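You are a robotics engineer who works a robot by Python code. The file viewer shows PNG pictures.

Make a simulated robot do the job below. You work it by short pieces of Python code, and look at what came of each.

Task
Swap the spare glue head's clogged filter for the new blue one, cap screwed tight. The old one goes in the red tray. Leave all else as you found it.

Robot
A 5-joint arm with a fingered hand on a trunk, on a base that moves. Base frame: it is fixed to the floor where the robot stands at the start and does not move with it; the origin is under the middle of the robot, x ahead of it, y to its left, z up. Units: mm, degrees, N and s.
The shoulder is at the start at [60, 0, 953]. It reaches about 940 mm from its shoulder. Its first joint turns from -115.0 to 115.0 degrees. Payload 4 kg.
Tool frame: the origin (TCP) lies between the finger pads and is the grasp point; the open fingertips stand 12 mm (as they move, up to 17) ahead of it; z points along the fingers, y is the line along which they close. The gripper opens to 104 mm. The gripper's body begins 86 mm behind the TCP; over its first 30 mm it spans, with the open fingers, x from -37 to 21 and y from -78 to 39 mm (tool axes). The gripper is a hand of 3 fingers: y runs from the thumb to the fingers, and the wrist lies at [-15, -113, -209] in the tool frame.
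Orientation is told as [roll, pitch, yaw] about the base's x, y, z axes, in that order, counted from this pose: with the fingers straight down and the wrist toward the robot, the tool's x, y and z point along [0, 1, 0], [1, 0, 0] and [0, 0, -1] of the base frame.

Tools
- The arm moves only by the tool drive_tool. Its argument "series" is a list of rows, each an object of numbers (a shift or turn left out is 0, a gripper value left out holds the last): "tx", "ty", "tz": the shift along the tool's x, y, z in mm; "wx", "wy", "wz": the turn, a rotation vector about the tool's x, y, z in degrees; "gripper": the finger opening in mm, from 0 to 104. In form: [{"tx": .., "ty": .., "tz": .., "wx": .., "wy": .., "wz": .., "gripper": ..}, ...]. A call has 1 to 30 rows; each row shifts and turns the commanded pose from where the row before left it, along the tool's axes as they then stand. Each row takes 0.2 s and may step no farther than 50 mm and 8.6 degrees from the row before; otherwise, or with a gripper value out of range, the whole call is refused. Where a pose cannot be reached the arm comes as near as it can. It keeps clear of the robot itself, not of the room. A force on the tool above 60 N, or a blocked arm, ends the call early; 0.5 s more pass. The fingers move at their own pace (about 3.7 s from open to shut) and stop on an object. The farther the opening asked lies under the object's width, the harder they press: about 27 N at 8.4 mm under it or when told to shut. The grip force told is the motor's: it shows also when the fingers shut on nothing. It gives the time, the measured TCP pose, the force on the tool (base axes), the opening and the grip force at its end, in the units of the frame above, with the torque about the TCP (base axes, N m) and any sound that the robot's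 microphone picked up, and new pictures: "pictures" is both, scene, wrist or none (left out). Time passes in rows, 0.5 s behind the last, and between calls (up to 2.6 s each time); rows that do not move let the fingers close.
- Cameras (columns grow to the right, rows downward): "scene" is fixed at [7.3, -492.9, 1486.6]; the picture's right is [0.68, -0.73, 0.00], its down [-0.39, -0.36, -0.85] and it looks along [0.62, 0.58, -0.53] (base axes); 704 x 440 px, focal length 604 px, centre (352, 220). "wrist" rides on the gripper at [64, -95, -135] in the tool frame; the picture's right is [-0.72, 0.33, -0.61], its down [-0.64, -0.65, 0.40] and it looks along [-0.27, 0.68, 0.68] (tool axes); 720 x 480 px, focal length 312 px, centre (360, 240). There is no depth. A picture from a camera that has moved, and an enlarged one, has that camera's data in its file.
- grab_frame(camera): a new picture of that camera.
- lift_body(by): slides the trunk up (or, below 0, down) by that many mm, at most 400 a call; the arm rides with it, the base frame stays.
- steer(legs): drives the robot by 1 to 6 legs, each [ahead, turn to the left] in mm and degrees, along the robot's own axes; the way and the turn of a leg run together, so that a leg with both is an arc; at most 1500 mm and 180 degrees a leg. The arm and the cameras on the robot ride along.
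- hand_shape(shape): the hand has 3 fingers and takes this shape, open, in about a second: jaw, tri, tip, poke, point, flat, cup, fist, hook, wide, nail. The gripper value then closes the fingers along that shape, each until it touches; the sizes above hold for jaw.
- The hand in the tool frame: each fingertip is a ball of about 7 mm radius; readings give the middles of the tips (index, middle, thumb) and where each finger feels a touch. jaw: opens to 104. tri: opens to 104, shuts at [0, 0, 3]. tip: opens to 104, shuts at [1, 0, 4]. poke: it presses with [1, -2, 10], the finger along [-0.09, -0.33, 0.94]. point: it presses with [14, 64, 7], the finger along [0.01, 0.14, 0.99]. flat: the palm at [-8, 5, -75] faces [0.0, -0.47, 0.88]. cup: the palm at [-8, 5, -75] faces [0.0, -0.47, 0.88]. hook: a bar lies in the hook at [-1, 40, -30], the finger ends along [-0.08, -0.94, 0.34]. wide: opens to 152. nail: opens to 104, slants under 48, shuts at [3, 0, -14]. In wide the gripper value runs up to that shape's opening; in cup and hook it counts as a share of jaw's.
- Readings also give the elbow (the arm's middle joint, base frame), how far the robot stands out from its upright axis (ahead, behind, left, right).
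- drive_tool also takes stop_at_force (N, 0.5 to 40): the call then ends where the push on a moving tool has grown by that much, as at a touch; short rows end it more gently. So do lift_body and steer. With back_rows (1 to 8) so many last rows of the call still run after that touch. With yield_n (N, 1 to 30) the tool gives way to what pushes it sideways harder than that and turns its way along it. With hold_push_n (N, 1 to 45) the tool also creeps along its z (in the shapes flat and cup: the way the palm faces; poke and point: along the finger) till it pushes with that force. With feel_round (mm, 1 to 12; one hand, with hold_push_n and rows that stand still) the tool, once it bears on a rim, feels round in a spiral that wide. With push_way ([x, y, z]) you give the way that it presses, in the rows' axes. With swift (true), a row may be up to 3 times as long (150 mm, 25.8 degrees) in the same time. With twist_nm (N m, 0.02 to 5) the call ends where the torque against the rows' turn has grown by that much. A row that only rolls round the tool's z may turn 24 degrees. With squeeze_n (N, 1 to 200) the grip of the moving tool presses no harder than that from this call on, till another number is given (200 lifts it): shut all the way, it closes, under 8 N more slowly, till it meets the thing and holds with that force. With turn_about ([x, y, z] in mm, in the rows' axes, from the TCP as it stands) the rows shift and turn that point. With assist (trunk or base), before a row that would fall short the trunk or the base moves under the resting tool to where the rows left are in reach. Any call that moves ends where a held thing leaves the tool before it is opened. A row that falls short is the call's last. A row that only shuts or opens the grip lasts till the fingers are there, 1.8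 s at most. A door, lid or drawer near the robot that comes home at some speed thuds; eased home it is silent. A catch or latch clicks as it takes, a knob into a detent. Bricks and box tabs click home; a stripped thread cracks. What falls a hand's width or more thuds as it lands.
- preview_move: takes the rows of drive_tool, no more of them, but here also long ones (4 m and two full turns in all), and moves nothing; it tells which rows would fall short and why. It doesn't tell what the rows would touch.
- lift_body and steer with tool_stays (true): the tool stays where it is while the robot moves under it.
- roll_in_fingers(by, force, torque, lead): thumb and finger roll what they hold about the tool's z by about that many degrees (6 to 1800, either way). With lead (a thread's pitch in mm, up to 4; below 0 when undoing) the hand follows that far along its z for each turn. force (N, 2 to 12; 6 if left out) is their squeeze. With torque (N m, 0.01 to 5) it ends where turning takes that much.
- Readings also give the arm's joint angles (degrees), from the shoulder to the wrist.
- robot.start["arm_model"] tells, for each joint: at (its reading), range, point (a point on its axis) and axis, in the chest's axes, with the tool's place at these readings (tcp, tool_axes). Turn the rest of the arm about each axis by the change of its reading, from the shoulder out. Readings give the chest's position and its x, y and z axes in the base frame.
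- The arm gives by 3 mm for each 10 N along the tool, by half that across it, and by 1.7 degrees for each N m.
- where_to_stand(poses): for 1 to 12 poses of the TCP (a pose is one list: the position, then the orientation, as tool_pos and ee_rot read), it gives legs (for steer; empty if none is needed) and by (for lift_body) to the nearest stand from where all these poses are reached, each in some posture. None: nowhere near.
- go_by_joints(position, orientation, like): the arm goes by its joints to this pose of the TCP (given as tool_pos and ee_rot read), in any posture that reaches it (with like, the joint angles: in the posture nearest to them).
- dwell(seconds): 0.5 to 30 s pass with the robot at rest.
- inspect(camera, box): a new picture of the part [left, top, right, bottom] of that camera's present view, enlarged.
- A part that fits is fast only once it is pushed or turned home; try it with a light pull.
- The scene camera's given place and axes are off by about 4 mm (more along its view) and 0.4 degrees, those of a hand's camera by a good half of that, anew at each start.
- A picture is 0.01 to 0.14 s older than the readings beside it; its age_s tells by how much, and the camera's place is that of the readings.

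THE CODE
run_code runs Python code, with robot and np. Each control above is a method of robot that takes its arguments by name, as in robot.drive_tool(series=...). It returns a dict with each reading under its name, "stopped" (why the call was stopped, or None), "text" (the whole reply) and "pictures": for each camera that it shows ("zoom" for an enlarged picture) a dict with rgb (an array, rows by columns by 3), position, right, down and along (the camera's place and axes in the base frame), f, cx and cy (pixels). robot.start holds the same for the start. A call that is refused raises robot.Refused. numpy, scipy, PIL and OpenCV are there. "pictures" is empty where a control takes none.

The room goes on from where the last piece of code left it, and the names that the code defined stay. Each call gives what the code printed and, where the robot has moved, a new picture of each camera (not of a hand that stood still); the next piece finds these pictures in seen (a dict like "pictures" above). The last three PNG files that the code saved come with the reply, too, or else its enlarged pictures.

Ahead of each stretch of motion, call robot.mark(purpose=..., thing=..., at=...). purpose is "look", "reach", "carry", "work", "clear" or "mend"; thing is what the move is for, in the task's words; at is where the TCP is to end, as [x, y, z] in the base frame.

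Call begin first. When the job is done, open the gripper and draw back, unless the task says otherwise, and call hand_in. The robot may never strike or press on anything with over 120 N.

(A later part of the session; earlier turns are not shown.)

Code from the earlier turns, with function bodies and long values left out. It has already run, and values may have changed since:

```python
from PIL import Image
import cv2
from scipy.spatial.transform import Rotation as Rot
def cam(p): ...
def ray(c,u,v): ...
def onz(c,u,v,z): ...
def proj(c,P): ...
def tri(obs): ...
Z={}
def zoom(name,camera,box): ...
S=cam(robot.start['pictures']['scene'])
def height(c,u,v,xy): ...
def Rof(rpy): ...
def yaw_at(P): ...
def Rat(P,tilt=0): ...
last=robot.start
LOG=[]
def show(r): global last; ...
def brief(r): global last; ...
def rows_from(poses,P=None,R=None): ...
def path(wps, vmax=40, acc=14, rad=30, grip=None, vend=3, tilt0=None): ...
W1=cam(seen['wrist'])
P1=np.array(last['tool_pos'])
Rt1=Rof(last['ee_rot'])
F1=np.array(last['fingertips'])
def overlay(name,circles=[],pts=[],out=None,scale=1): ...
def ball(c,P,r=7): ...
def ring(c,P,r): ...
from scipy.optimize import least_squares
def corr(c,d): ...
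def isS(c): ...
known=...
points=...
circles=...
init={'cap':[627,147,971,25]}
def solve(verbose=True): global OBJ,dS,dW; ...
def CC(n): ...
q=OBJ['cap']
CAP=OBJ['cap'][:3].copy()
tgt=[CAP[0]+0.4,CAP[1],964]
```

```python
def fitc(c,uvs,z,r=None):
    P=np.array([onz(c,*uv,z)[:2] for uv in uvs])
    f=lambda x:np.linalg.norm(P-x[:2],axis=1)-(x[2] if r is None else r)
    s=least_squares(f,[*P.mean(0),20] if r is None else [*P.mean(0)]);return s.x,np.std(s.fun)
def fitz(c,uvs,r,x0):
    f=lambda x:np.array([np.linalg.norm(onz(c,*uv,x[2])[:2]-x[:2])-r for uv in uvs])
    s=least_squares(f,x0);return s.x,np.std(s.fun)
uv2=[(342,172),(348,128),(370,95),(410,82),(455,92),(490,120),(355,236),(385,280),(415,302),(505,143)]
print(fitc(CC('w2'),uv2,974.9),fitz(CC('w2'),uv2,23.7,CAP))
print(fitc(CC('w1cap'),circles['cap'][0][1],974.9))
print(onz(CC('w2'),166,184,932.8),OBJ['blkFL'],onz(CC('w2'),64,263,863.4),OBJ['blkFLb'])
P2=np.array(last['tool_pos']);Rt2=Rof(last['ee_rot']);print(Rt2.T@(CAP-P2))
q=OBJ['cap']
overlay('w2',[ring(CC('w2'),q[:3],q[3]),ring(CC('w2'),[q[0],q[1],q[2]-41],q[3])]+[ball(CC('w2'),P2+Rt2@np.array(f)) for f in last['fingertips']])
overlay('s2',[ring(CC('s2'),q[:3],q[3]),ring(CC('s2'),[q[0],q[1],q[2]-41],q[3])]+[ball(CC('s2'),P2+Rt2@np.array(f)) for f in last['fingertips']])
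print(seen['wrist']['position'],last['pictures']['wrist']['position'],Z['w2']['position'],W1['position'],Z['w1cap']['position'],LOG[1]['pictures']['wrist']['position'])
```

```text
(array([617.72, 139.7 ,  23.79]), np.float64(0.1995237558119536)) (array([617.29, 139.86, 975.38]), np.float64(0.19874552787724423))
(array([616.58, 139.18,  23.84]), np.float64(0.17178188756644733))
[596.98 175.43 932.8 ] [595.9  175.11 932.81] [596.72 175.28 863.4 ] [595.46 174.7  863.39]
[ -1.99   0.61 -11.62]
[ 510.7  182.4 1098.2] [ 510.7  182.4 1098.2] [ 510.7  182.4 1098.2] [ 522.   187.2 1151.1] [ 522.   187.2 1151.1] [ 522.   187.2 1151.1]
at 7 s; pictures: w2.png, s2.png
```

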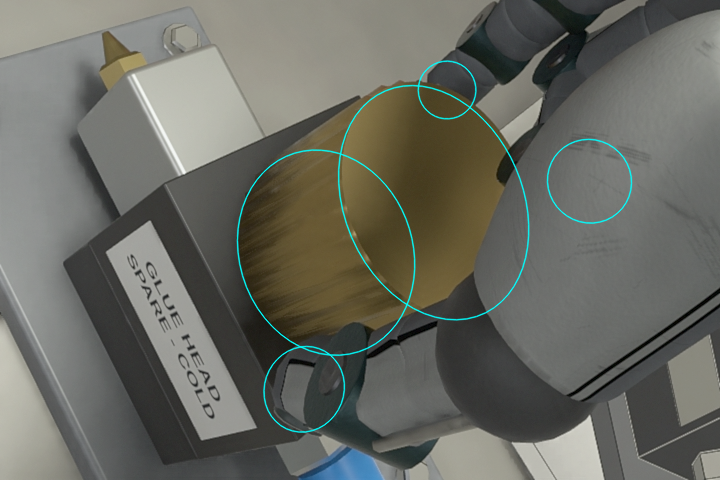

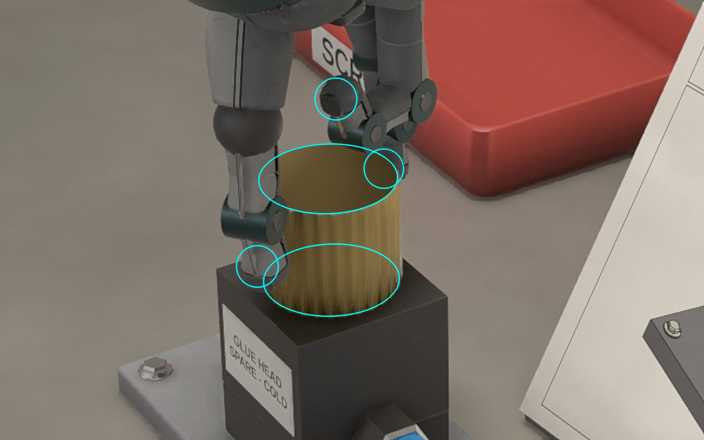

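```python
robot.mark(purpose='reach',thing='glue head cap',at=[617.4,139.6,963.3])
rows=[dict(tx=-1.0,ty=0.8,gripper=56),dict(tx=-0.7,ty=0.7,gripper=52),dict(gripper=40),dict(gripper=40)]
r=brief(robot.drive_tool(series=rows,squeeze_n=10))
```

```text
clock: 8.6 | tool_pos: [617.5, 138.5, 962.3] | ee_rot: [0.1, -0.2, 12.3] | contact_force: [-2.0, -1.4, -0.5] | mean force: [-1.95, -0.79, -0.06] | wrist_torque: [-0.01, 0.0, -0.02] | width: 45.3 | grip_force: 9.9 | fingertips: [[0.4, 26.6, 3.8], [-9.5, -3.7, -56.3], [-0.6, -30.8, 2.6]] | touch: [[0.3, 22.5, 4.8], -, [0.0, -26.2, 3.3]] | joint angles: [-12.4, 14.0, 0.0, 98.6, 0.0, 30.2, 0.2] | joints allow a turn about the tool's z of: [0.0, 0.0] | stopped: None
at 9 s; pictures: scene, wrist
```

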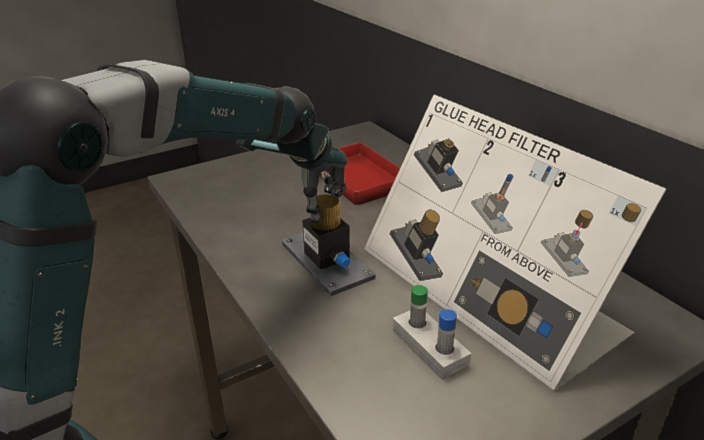

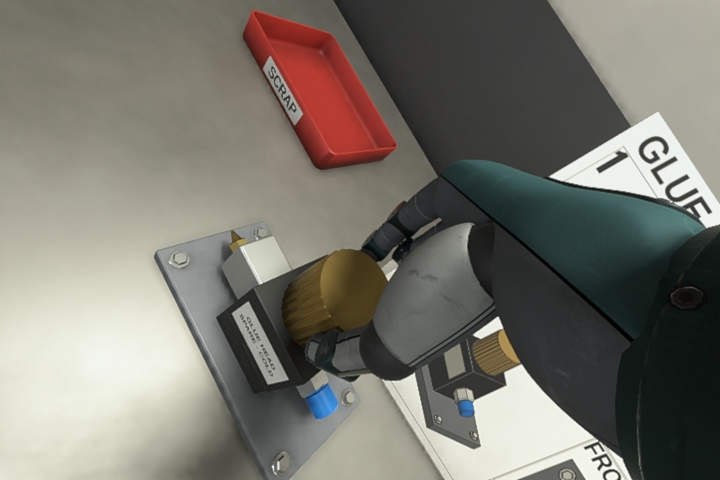

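```python
G0=dict(last);zoom('w3','wrist',[240,220,420,400]);zoom('s3','scene',[295,180,360,240])
robot.mark(purpose='work',thing='glue head cap',at=[617,139,968])
r=brief(robot.roll_in_fingers(by=-180,force=12,lead=-3))
zoom('w4','wrist',[240,220,420,400]);zoom('s4','scene',[295,180,360,240])
```

```text
clock: 9.8 | tool_pos: [617.4, 138.8, 962.7] | ee_rot: [0.1, -0.2, 12.3] | contact_force: [-2.0, -0.3, -0.4] | mean force: [-1.95, -0.83, 0.17] | wrist_torque: [-0.01, 0.03, 0.03] | width: 41.9 | grip_force: 11.8 | fingertips: [[0.4, 26.6, 3.8], [-8.6, -2.6, -58.3], [-0.6, -30.8, 2.6]] | touch: [[1.3, 24.0, 3.7], -, [0.1, -26.7, 3.3]] | joint angles: [-12.5, 14.0, 0.0, 98.6, 0.0, 30.3, 0.2] | fingers rolled: 0.0 | strokes: 0 | stopped: the wrist has no room to roll | stopped: the wrist has no room to roll
at 10 s; pictures: scene, wrist, s3.png, w4.png, s4.png
```

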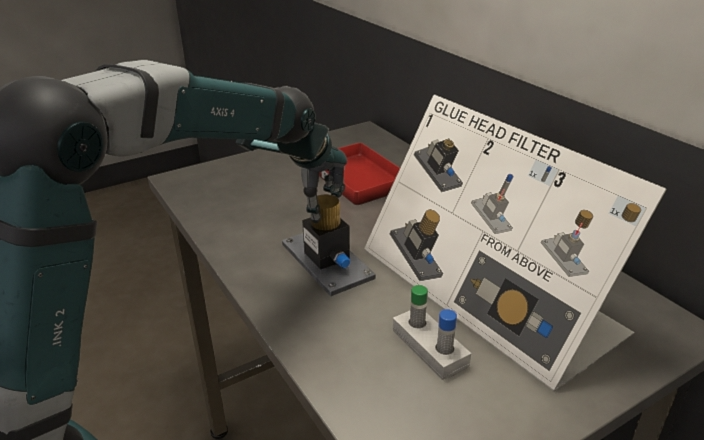

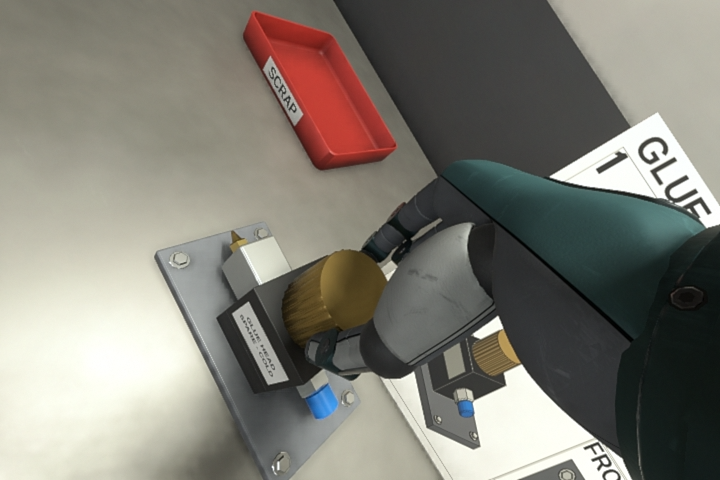

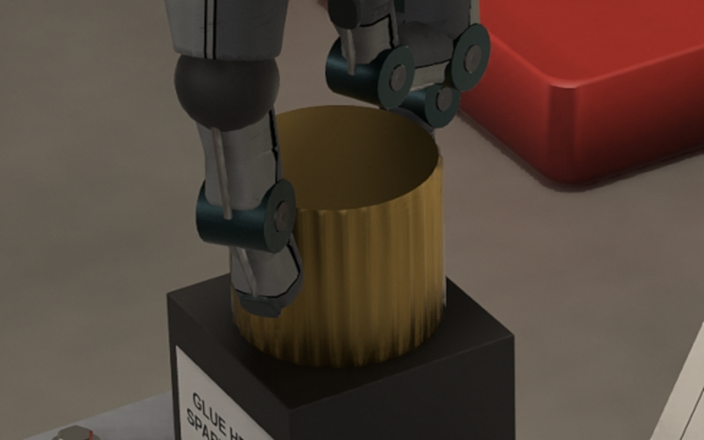

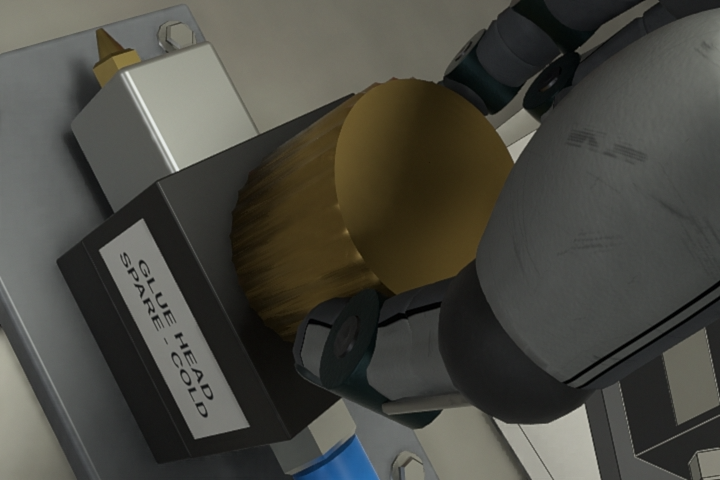

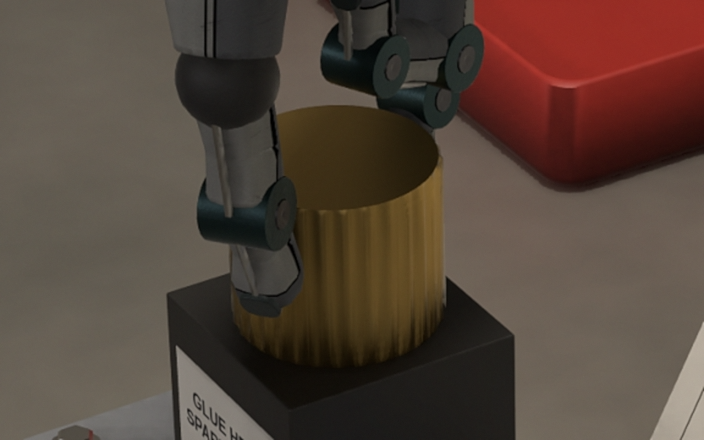

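```python
try:
    r=brief(robot.roll_in_fingers(by=-45,force=12))
except robot.Refused as e: print('refused',e)
zoom('s5','scene',[295,180,360,240])
```

```text
clock: 14.8 | tool_pos: [617.2, 138.0, 962.6] | ee_rot: [0.2, -0.2, 12.2] | contact_force: [0.2, 0.2, -0.7] | wrist_torque: [0.04, 0.0, -0.01] | width: 53.6 | grip_force: 0.1 | fingertips: [[3.4, 31.9, 4.5], [-9.5, -3.3, -51.2], [-3.5, -36.4, 3.4]] | joint angles: [-12.4, 13.9, 0.0, 98.7, 0.0, 30.2, 0.3] | fingers rolled: -30.0 | strokes: 2 | stopped: it turns too hard, or the strokes slip, at about 0.42 N m | stopped: it turns too hard, or the strokes slip, at about 0.42 N m
at 15 s; pictures: scene, wrist, s5.png
```

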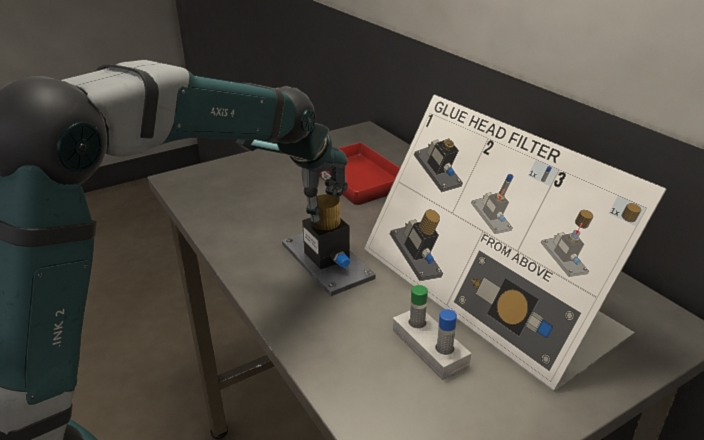

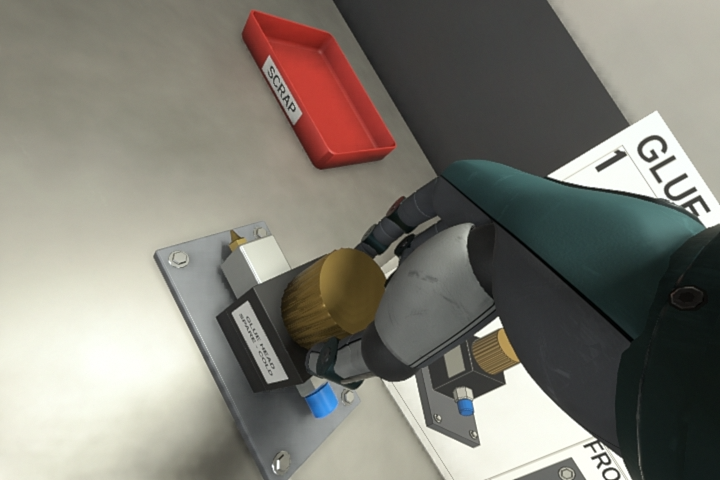

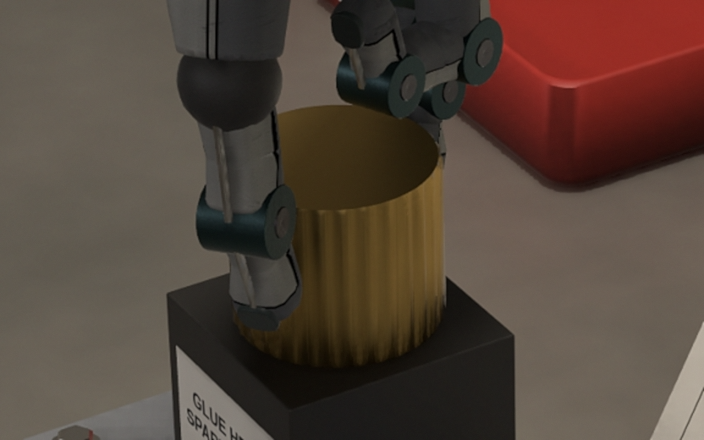

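```python
from scipy.optimize import brentq
am=robot.start['arm_model'];TA=np.array(am['tool_axes']).T
WP=TA.T@(np.array(am['point'][5])-am['tcp']);A7=TA.T@np.array(am['axis'][6]);print(WP,A7)
SH=np.array([59.8,0.3])
PIV=np.array([0,-1,3.3])
def twist_pose(C,psi,piv=None):
    piv=PIV if piv is None else piv
    C=np.array(C,float);base=Rof([0,0,yaw_at(C)+psi])
    def mk(t):
        R=base@Rot.from_rotvec([0,t,0],degrees=True).as_matrix();return C-R@piv,R
    def f(t):
        P,R=mk(t);w=(P+R@WP)[:2]-SH;a=(R@A7)[:2];return w[0]*a[1]-w[1]*a[0]
    t=brentq(f,-70,70);return mk(t)
def ang(Ra,Rb): return np.degrees(Rot.from_matrix(Ra.T@Rb).magnitude())
def stroke(C0,p0,p1,dz=0,grip=None,step=8.2,first=4.5,lastst=4.5,C1=None):
    C0=np.array(C0,float);C1=C0+[0,0,dz] if C1 is None else np.array(C1,float)
    u=np.linspace(0,1,81);Rs=[twist_pose(C0,p0+(p1-p0)*k)[1] for k in u]
    s=np.r_[0,np.cumsum([ang(a,b) for a,b in zip(Rs,Rs[1:])])];n=1
    while True:
        k=np.arange(n);v=np.minimum(step,np.minimum(first*(k+1),lastst*(n-k)))
        if v.sum()>=s[-1]:break
        n+=1
    uk=np.interp(np.cumsum(v)*s[-1]/v.sum(),s,u)
    return [(*twist_pose(C0+(C1-C0)*k,p0+(p1-p0)*k),grip) for k in uk]
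CMD=(np.array([617.5,138.5,962.6]),Rof([0.15,-0.2,12.3]))
def go(poses,**kw):
    global CMD
    rows=rows_from(poses,*CMD)
    rows=[{k:v for k,v in r.items() if k=='gripper' or abs(v)>1e-3} or {'tx':0} for r in rows]
    r=brief(robot.drive_tool(series=rows,**kw))
    if r['stopped'] is None and 'hold_push_n' not in kw and 'yield_n' not in kw: CMD=poses[-1][:2]
    else: CMD=(np.array(r['tool_pos'],float),Rof(r['ee_rot']));print('CMD reset to measured')
    return r
def stay(g=None,n=1,at=None): return [(*(CMD if at is None else at[:2]),g)]*n
CG=np.array([616,138.5,959.3])
a=stroke(CG,0,-35);b=stroke(CG,-35,35)
print(len(a),len(b),robot.preview_move(series=rows_from(a+b,*CMD))['text'])
for psi in (-45,-40,-35,0,35,40,45):
    P,R=twist_pose(CG,psi);print(psi,P,R[:,2],'wrist',P+R@WP,'cam',P+R@[64,-95,-135],'knuckle',P+R@[0,65,-60])
d=np.abs(Z['s5']['rgb'].astype(int)-Z['s3']['rgb'].astype(int))
Image.fromarray(np.vstack([Z[n]['rgb'][200:300,290:460] for n in('s3','s4','s5')])).resize((510,900)).save('cmp.png')
```

```text
[ -15.13 -113.54 -209.21] [0.  0.6 0.8]
7 12 every row is in reach
fingertips at the last pose, as now bent (base frame): [[636.0, 164.0, 957.0], [601.0, 148.0, 1011.0], [595.0, 110.0, 961.0]]
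-45 [615.62 136.04 961.69] [ 0.37  0.58 -0.72] wrist [ 436.36   66.22 1102.69] cam [ 510.35  147.69 1103.57] knuckle [ 648.14   66.18 1005.12]
-40 [616.   136.34 961.99] [ 0.27  0.51 -0.81] wrist [ 453.45   70.21 1123.53] cam [ 519.61  156.96 1109.06] knuckle [ 657.52   75.39 1010.83]
-35 [616.31 136.64 962.18] [ 0.19  0.45 -0.87] wrist [ 467.4    74.09 1137.7 ] cam [ 524.87  164.16 1111.28] knuckle [ 665.17   84.79 1014.63]
0 [616.98 138.72 962.6 ] [ 0. -0. -1.] wrist [ 509.36   99.5  1171.82] cam [ 510.4   180.75 1097.59] knuckle [ 680.44  152.74 1022.6 ]
35 [615.53 140.29 962.21] [ 0.35 -0.32 -0.88] wrist [ 475.7   114.51 1153.71] cam [ 462.72  151.59 1050.91] knuckle [ 638.58  207.36 1015.08]
40 [615.14 140.42 962.03] [ 0.44 -0.34 -0.83] wrist [ 462.82  114.29 1143.71] cam [ 455.2   143.54 1037.88] knuckle [ 628.07  212.47 1011.7 ]
45 [614.7  140.52 961.78] [ 0.56 -0.36 -0.75] wrist [ 446.76  113.   1128.9 ] cam [ 447.94  134.24 1020.93] knuckle [ 616.28  216.62 1006.84]
at 15 s; pictures: scene, wrist, cmp.png
```

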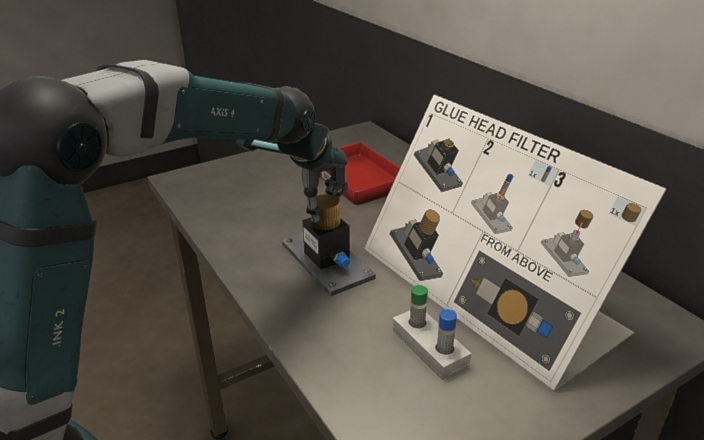

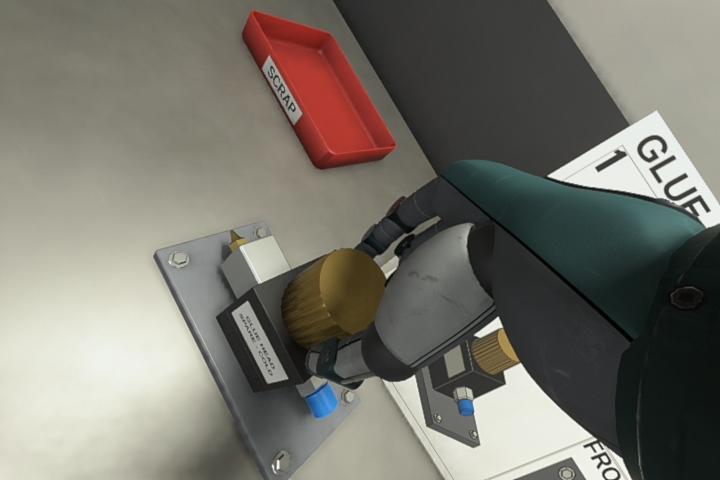

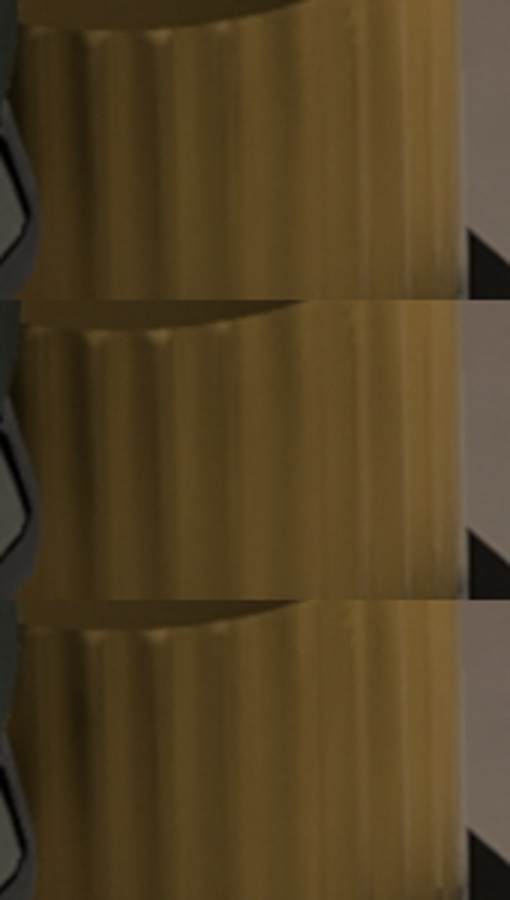

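```python
robot.mark(purpose='work',thing='glue head cap',at=[616,138,963])
a=stroke(CG,0,-35,grip=58)
r=go(a+stay(30,2,a[-1]),squeeze_n=200)
def touches(r):
    P=np.array(r['tool_pos']);R=Rof(r['ee_rot']);f=np.array(r['fingertips'])
    m=(f[0]+f[2])/2;print('tips mid tool',m,'base',P+R@m,'dist %.1f'%np.linalg.norm(f[0]-f[2]),'F tool',R.T@np.array(r.get('mean force',r['contact_force'])),'err',P-CMD[0],Rot.from_matrix(R@CMD[1].T).as_rotvec(degrees=True))
touches(r)
zoom('s6','scene',[295,180,360,240])
```

```text
clock: 18.1 | tool_pos: [616.3, 137.4, 962.2] | ee_rot: [29.1, 0.1, -22.5] | contact_force: [0.5, 2.1, 1.6] | mean force: [-0.29, 1.16, 0.44] | wrist_torque: [0.03, 0.0, 0.08] | width: 37.0 | grip_force: 25.3 | fingertips: [[-1.8, 26.2, 3.6], [-8.4, -3.7, -54.1], [-1.2, -30.4, 2.4]] | touch: [[-0.2, 22.3, 3.4], -, [-0.3, -25.0, 3.1]] | joint angles: [-10.4, 8.7, 0.0, 111.2, 0.0, 14.4, 42.8] | joints allow a turn about the tool's z of: [0.0, 0.0] | stopped: None
tips mid tool [-1.5 -2.1  3. ] base [614.41 138.34 958.85] dist 56.6 F tool [ 1.05 -0.71  0.08] err [-0.01  0.76  0.02] [0.07 0.08 0.05]
at 18 s; pictures: scene, wrist, s6.png
```

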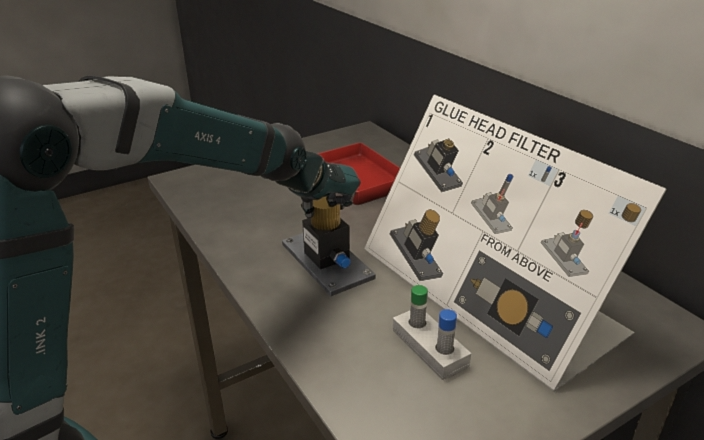

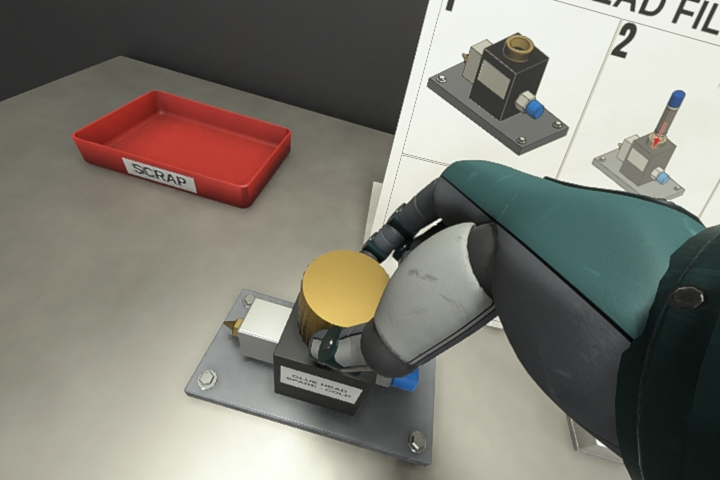

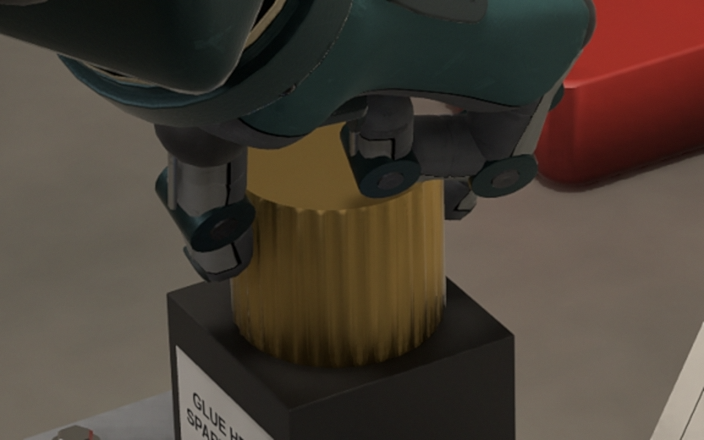

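```python
zoom('w6','wrist',[180,220,480,420])
b=stroke(CG,-35,35,dz=0.5,step=5,first=2.5,lastst=3)
r=go(b+stay(None,2,b[-1]));touches(r)
zoom('s7','scene',[295,180,360,240])
Image.fromarray(np.vstack([Z[n]['rgb'][160:260,290:460] for n in('s5','s7')])).resize((510,600)).save('cmp.png')
```

```text
clock: 23.0 | tool_pos: [616.0, 140.6, 962.3] | ee_rot: [-28.1, 0.1, 47.5] | contact_force: [2.6, 0.7, 1.0] | mean force: [2.7, -2.37, -0.08] | wrist_torque: [0.07, 0.03, -0.03] | width: 37.0 | grip_force: 23.0 | fingertips: [[1.6, 26.7, 3.9], [-8.9, -2.1, -58.3], [0.0, -29.7, 3.2]] | touch: [[1.6, 22.3, 3.9], -, [-0.3, -24.9, 3.2]] | joint angles: [-15.3, 10.4, 0.0, 106.1, 0.0, 18.4, -41.6] | joints allow a turn about the tool's z of: [0.0, 0.0] | stopped: None
tips mid tool [ 0.8  -1.5   3.55] base [615.69 138.84 958.79] dist 56.4 F tool [-3.13  0.08  1.76] err [ 0.47  0.31 -0.41] [0.   0.15 0.05]
at 23 s; pictures: scene, wrist, w6.png, s7.png, cmp.png
```

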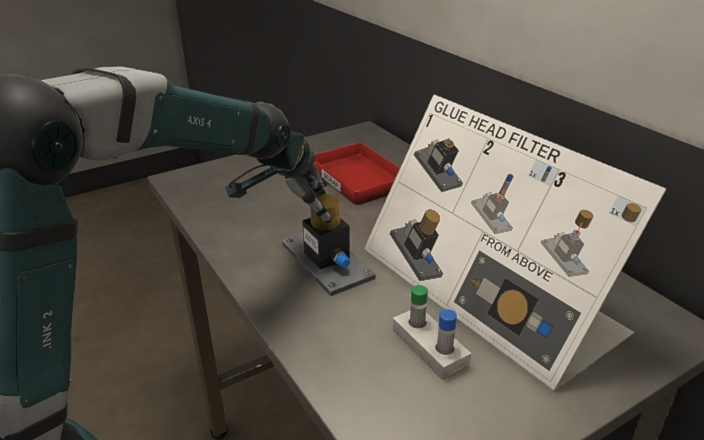

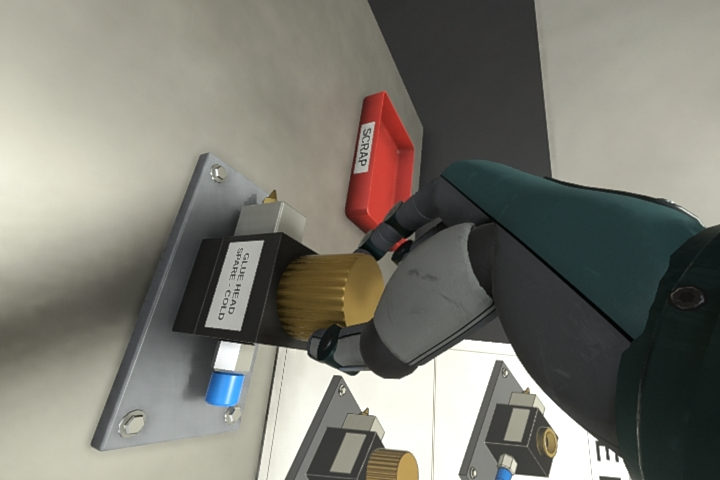

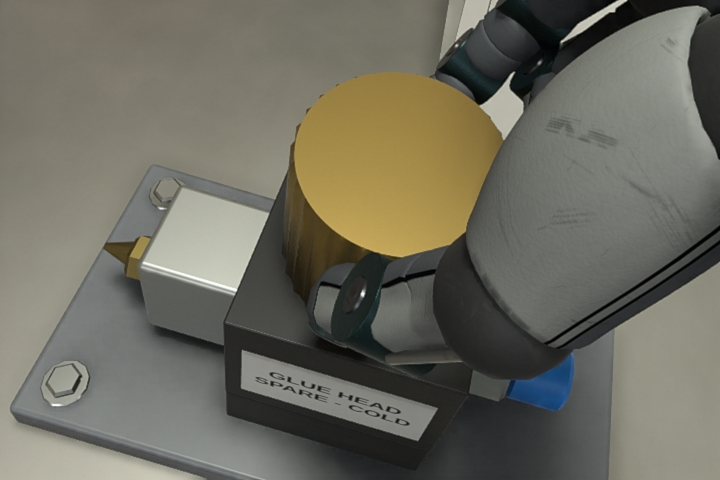

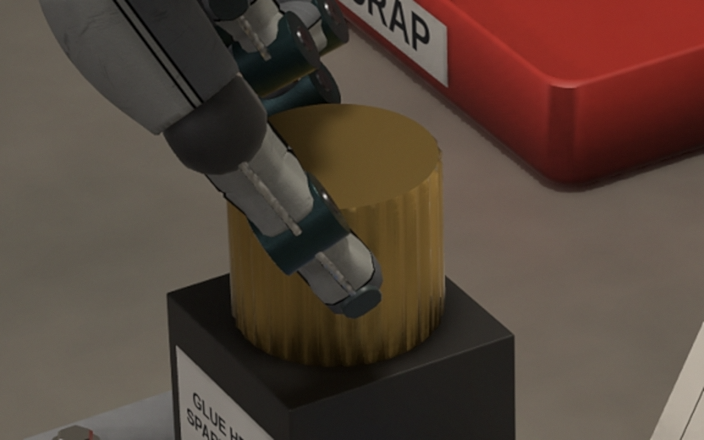

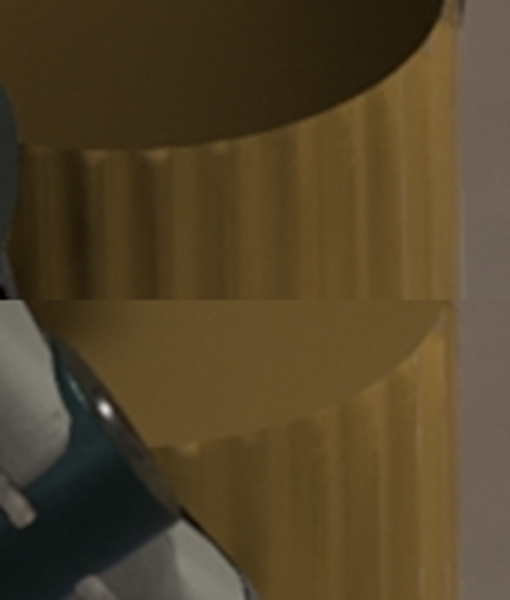

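```python
def topedge(n,c0=350,c1=385,r0=40,r1=135):
    im=Z[n]['rgb'].astype(float);s=(im[...,0]-im[...,2])/(im.sum(2)+1);out=[]
    s=cv2.GaussianBlur(s,(0,0),0.8)
    for c in range(c0,c1):
        col=s[r0:r1,c];g=np.diff(col);k=np.argmax(g);lo=max(k-3,0);w=np.clip(g[lo:k+4],0,None);out.append(r0+lo+1+(w*np.arange(len(w))).sum()/w.sum())
    return np.array(out)
print(np.median(topedge('s5',325,345,95)-topedge('s7',325,345,95)),topedge('s5',340,360,95),topedge('s7',340,360,95))
E7=topedge('s7');NS=1;ZG=959.8
def undo_cycle(pull=1.8):
    global NS,ZG
    C=np.array([CG[0],CG[1],ZG]);Cn=CMD[0]+CMD[1]@PIV
    a=stroke(Cn,35,-35,grip=57,C1=C);b=stroke(C,-35,35,dz=pull)
    r=go(stay(57)+a+stay(30,1,a[-1])+b+stay(None,2,b[-1]),squeeze_n=12);touches(r);NS+=1
    n=f'u{NS}';zoom(n,'scene',[295,180,360,240]);rise=np.median(E7-topedge(n))/3.77;print('stroke',NS,'rise since stroke 1: %.2f'%rise)
    ZG=959.8+rise;return rise
undo_cycle()
```

```text
2.443742267501719 [105.34 105.31 105.33 105.35 105.47 105.49 105.5  105.57 105.69 105.86
 105.94 106.06 106.33  99.03 100.38 101.02 101.22 101.42 101.57 100.26] [104.   104.25 104.35 104.34 104.28 104.24 104.24 104.26 104.3  104.31
 104.31 104.35 104.46 104.51 104.58 104.67 104.84 104.99 105.07 105.11]
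clock: 30.3 | tool_pos: [615.9, 140.5, 962.5] | ee_rot: [-28.3, 0.2, 47.7] | contact_force: [0.7, 1.5, -0.8] | mean force: [2.41, 2.02, -0.86] | wrist_torque: [0.06, 0.01, -0.05] | width: 42.0 | grip_force: 11.7 | fingertips: [[-0.6, 27.7, 4.6], [-9.1, -2.5, -58.8], [0.0, -29.7, 3.2]] | touch: [[0.2, 22.2, 4.6], -, [1.4, -25.0, 2.3]] | joint angles: [-15.4, 10.4, 0.0, 106.1, 0.0, 18.3, -41.9] | joints allow a turn about the tool's z of: [0.0, 0.0] | stopped: None
tips mid tool [-0.3 -1.   3.9] base [616.78 138.33 959.21] dist 57.4 F tool [0.03 3.12 0.95] err [ 0.37  0.21 -2.01] [-0.21  0.07  0.25]
stroke 2 rise since stroke 1: 0.26
at 30 s; pictures: scene, wrist, u2.png
```

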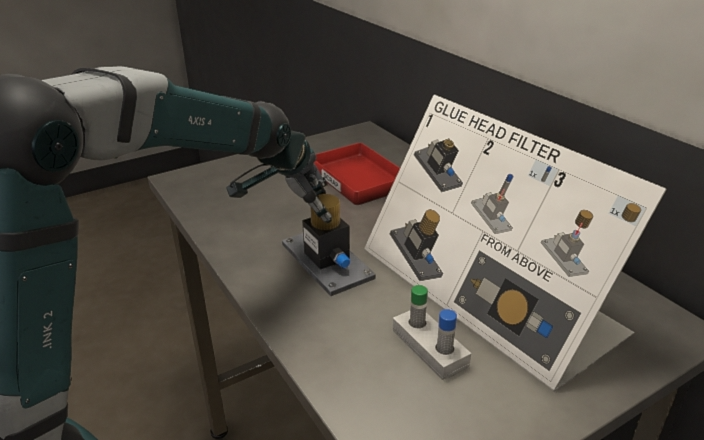

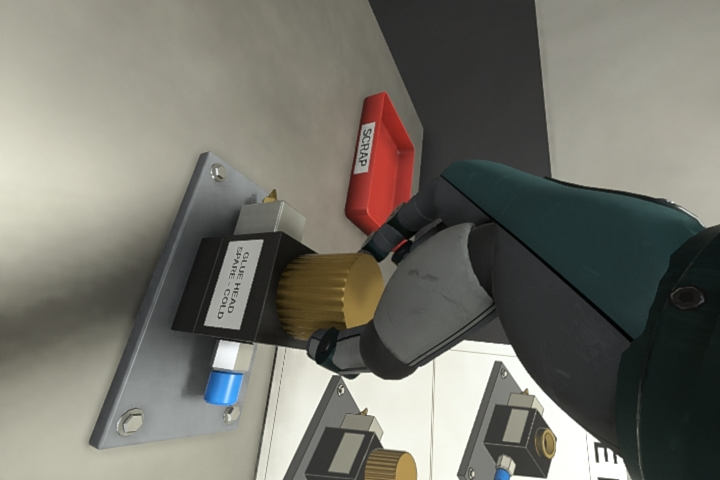

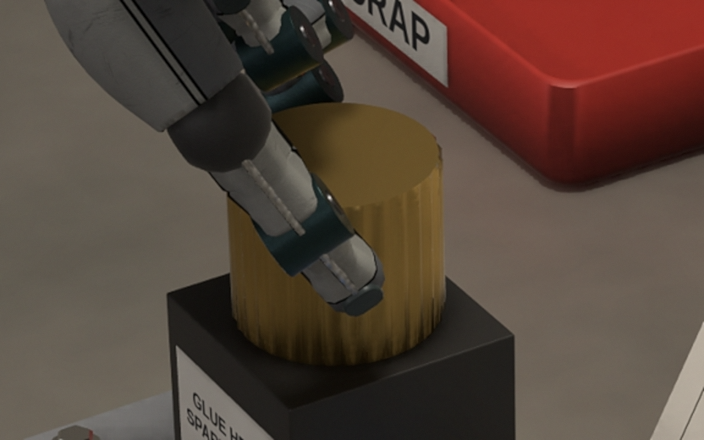

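```python
prev=0.26
for i in range(3):
    rise=undo_cycle(3.0)
    if last['stopped'] or not(0.12<rise-prev<0.6): print('change');break
    prev=rise
```

```text
clock: 37.5 | tool_pos: [615.5, 139.3, 964.9] | ee_rot: [-28.0, -0.1, 47.3] | contact_force: [2.6, 0.8, -2.5] | mean force: [1.96, 0.31, -3.5] | wrist_torque: [0.04, 0.02, -0.08] | width: 42.4 | grip_force: 12.2 | fingertips: [[0.9, 27.8, 4.3], [-9.0, -3.4, -57.4], [0.7, -29.3, 2.7]] | touch: [[0.3, 23.9, 3.5], -, [1.4, -24.0, 3.3]] | joint angles: [-15.3, 10.1, 0.0, 106.1, 0.0, 18.4, -41.6] | joints allow a turn about the tool's z of: [0.0, 0.0] | stopped: None
tips mid tool [ 0.8  -0.75  3.5 ] base [615.68 138.12 961.43] dist 57.1 F tool [0.56 1.55 3.67] err [-0.03 -0.99 -1.07] [ 0.22  0.09 -0.15]
stroke 3 rise since stroke 1: 0.50
clock: 44.7 | tool_pos: [616.5, 138.3, 964.3] | ee_rot: [-28.2, 0.4, 47.6] | contact_force: [4.0, -2.6, -4.2] | mean force: [4.36, -2.3, -3.84] | wrist_torque: [0.04, 0.02, -0.06] | width: 42.6 | grip_force: 12.1 | fingertips: [[-0.4, 28.2, 4.3], [-9.1, -2.4, -59.6], [-0.8, -29.0, 3.3]] | touch: [[0.8, 24.7, 3.5], -, [0.0, -23.7, 2.3]] | joint angles: [-15.3, 10.3, 0.0, 105.8, 0.0, 18.9, -41.9] | joints allow a turn about the tool's z of: [0.0, 0.0] | stopped: None
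tips mid tool [-0.6 -0.4  3.8] base [617.93 136.42 961.24] dist 57.2 F tool [-2.39  1.27  5.63] err [ 0.97 -1.99 -1.91] [-0.29  0.28  0.15]
stroke 4 rise since stroke 1: 0.78
clock: 53.1 | tool_pos: [616.1, 139.2, 964.2] | ee_rot: [-28.0, 0.2, 47.3] | contact_force: [2.7, 1.1, -3.6] | mean force: [1.48, 0.58, -3.06] | wrist_torque: [0.06, 0.0, -0.06] | width: 42.3 | grip_force: 11.6 | fingertips: [[-0.4, 28.2, 4.3], [-9.1, -2.4, -59.6], [0.6, -30.4, 3.1]] | touch: [[1.2, 24.1, 4.2], -, [-0.4, -25.6, 2.9]] | joint angles: [-15.3, 10.2, 0.0, 105.9, 0.0, 18.9, -41.6] | joints allow a turn about the tool's z of: [0.0, 0.0] | stopped: None
tips mid tool [ 0.1 -1.1  3.7] base [616.56 137.26 960.89] dist 58.6 F tool [0.82 1.44 3.02] err [ 0.57 -1.09 -2.29] [-0.    0.29 -0.15]
stroke 5 rise since stroke 1: 1.06
at 53 s; pictures: scene, wrist, u3.png, u4.png, u5.png
```

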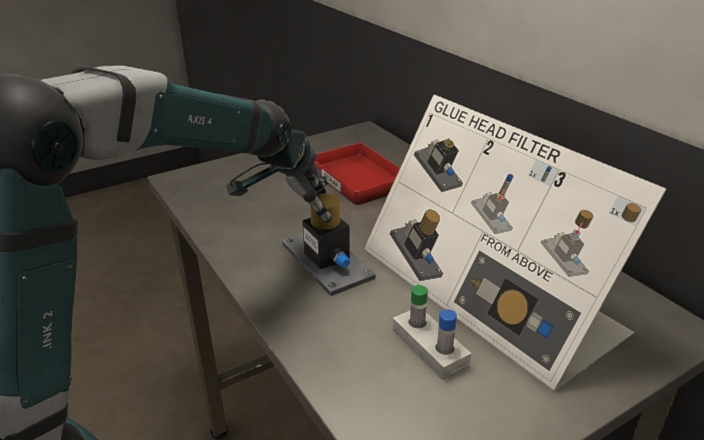

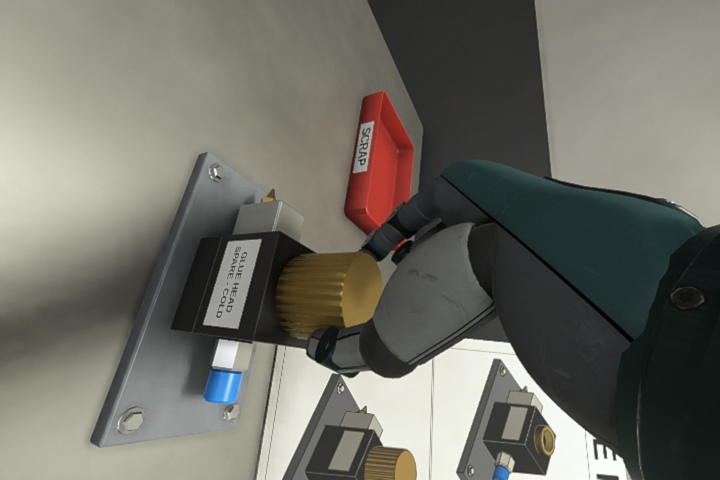

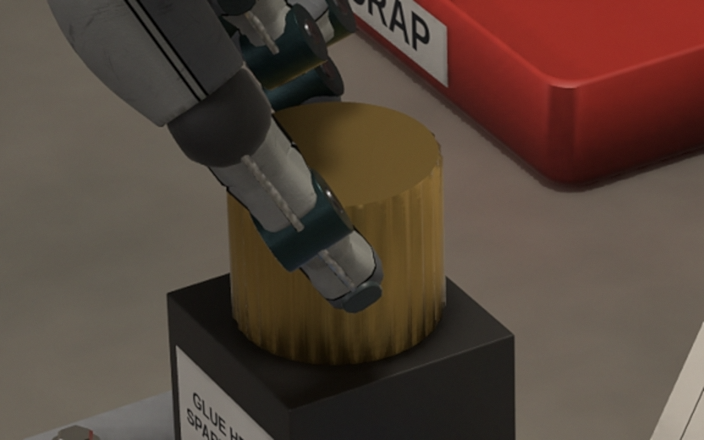

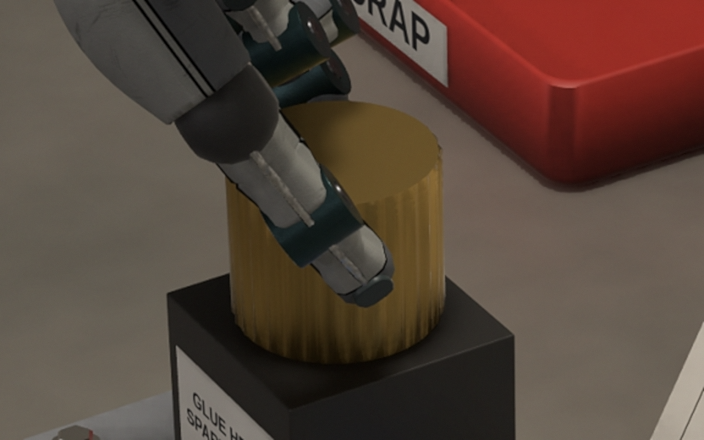

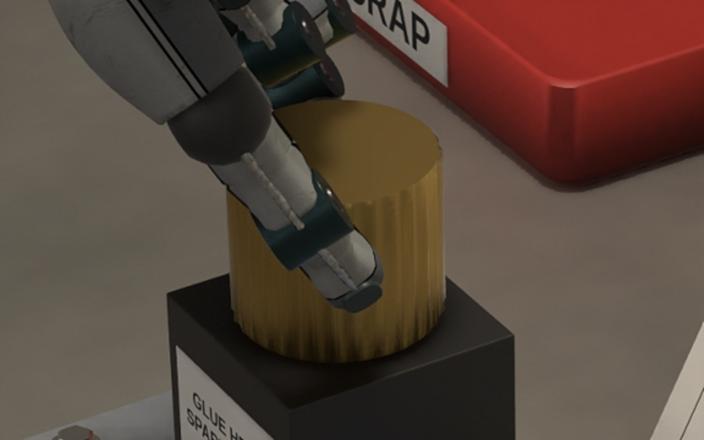

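```python
for i in range(4):
    rise=undo_cycle(3.0)
    if last['stopped'] or not(0.15<rise-prev<0.45): print('change');break
    prev=rise
```

```text
clock: 61.1 | tool_pos: [615.9, 138.8, 964.7] | ee_rot: [-28.1, 0.2, 47.4] | contact_force: [0.8, 0.2, -1.8] | mean force: [1.55, 0.79, -2.1] | wrist_torque: [0.01, 0.05, -0.05] | width: 42.0 | grip_force: 12.2 | fingertips: [[-0.4, 28.2, 4.3], [-8.5, -1.5, -58.7], [1.0, -29.2, 2.4]] | touch: [[0.1, 23.6, 4.5], -, [0.3, -23.7, 2.9]] | joint angles: [-15.3, 10.2, 0.0, 105.9, 0.0, 18.9, -41.8] | joints allow a turn about the tool's z of: [0.0, 0.0] | stopped: None
tips mid tool [ 0.3  -0.5   3.35] base [616.52 137.54 961.61] dist 57.4 F tool [0.45 1.64 2.13] err [ 0.37 -1.49 -2.07] [-0.07  0.22 -0.05]
stroke 6 rise since stroke 1: 1.34
clock: 68.3 | tool_pos: [616.1, 138.7, 964.5] | ee_rot: [-28.1, 0.1, 47.4] | contact_force: [4.1, -0.3, -4.8] | mean force: [2.88, 0.8, -3.54] | wrist_torque: [0.06, 0.02, -0.05] | width: 40.8 | grip_force: 12.1 | fingertips: [[-0.4, 28.2, 4.3], [-7.8, -2.7, -57.9], [0.3, -29.3, 2.1]] | touch: [[0.3, 24.0, 4.0], -, [1.7, -23.3, 2.2]] | joint angles: [-15.3, 10.1, 0.0, 105.9, 0.0, 18.8, -41.7] | joints allow a turn about the tool's z of: [0.0, 0.0] | stopped: None
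tips mid tool [-0.05 -0.55  3.2 ] base [616.87 137.24 961.7 ] dist 57.5 F tool [0.27 2.54 3.86] err [ 0.57 -1.59 -2.55] [ 0.    0.15 -0.05]
stroke 7 rise since stroke 1: 1.61
clock: 76.3 | tool_pos: [616.4, 138.9, 964.2] | ee_rot: [-28.1, 0.2, 47.4] | contact_force: [3.1, 1.3, -2.6] | mean force: [1.9, 0.69, -2.82] | wrist_torque: [0.05, 0.01, -0.08] | width: 42.6 | grip_force: 11.3 | fingertips: [[-0.4, 28.2, 4.3], [-8.1, -1.5, -58.8], [0.3, -29.3, 2.1]] | touch: [[0.0, 24.6, 4.6], -, [1.3, -24.6, 2.5]] | joint angles: [-15.3, 10.2, 0.0, 105.8, 0.0, 19.0, -41.7] | joints allow a turn about the tool's z of: [0.0, 0.0] | stopped: None
tips mid tool [-0.05 -0.55  3.2 ] base [617.16 137.44 961.4 ] dist 57.5 F tool [0.5  1.8  2.92] err [ 0.87 -1.39 -3.11] [-0.07  0.22 -0.05]
stroke 8 rise since stroke 1: 1.85
clock: 84.3 | tool_pos: [617.2, 138.0, 966.1] | ee_rot: [-28.1, 0.2, 47.4] | contact_force: [4.0, -2.2, -1.0] | mean force: [3.86, -2.0, -1.89] | wrist_torque: [0.05, 0.01, -0.02] | width: 42.5 | grip_force: 11.8 | fingertips: [[-0.4, 28.2, 4.3], [-8.7, -3.2, -58.9], [-0.4, -29.2, 3.0]] | touch: [[1.5, 24.0, 3.0], -, [-0.3, -23.8, 1.4]] | joint angles: [-15.2, 10.3, 0.0, 105.7, 0.0, 19.0, -41.8] | joints allow a turn about the tool's z of: [0.0, 0.0] | stopped: None
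tips mid tool [-0.4  -0.5   3.65] base [618.38 136.22 963.07] dist 57.4 F tool [-2.81  1.15  3.64] err [ 1.67 -2.29 -1.46] [-0.07  0.22 -0.05]
stroke 9 rise since stroke 1: 2.14
at 84 s; pictures: scene, wrist, u7.png, u8.png, u9.png
```

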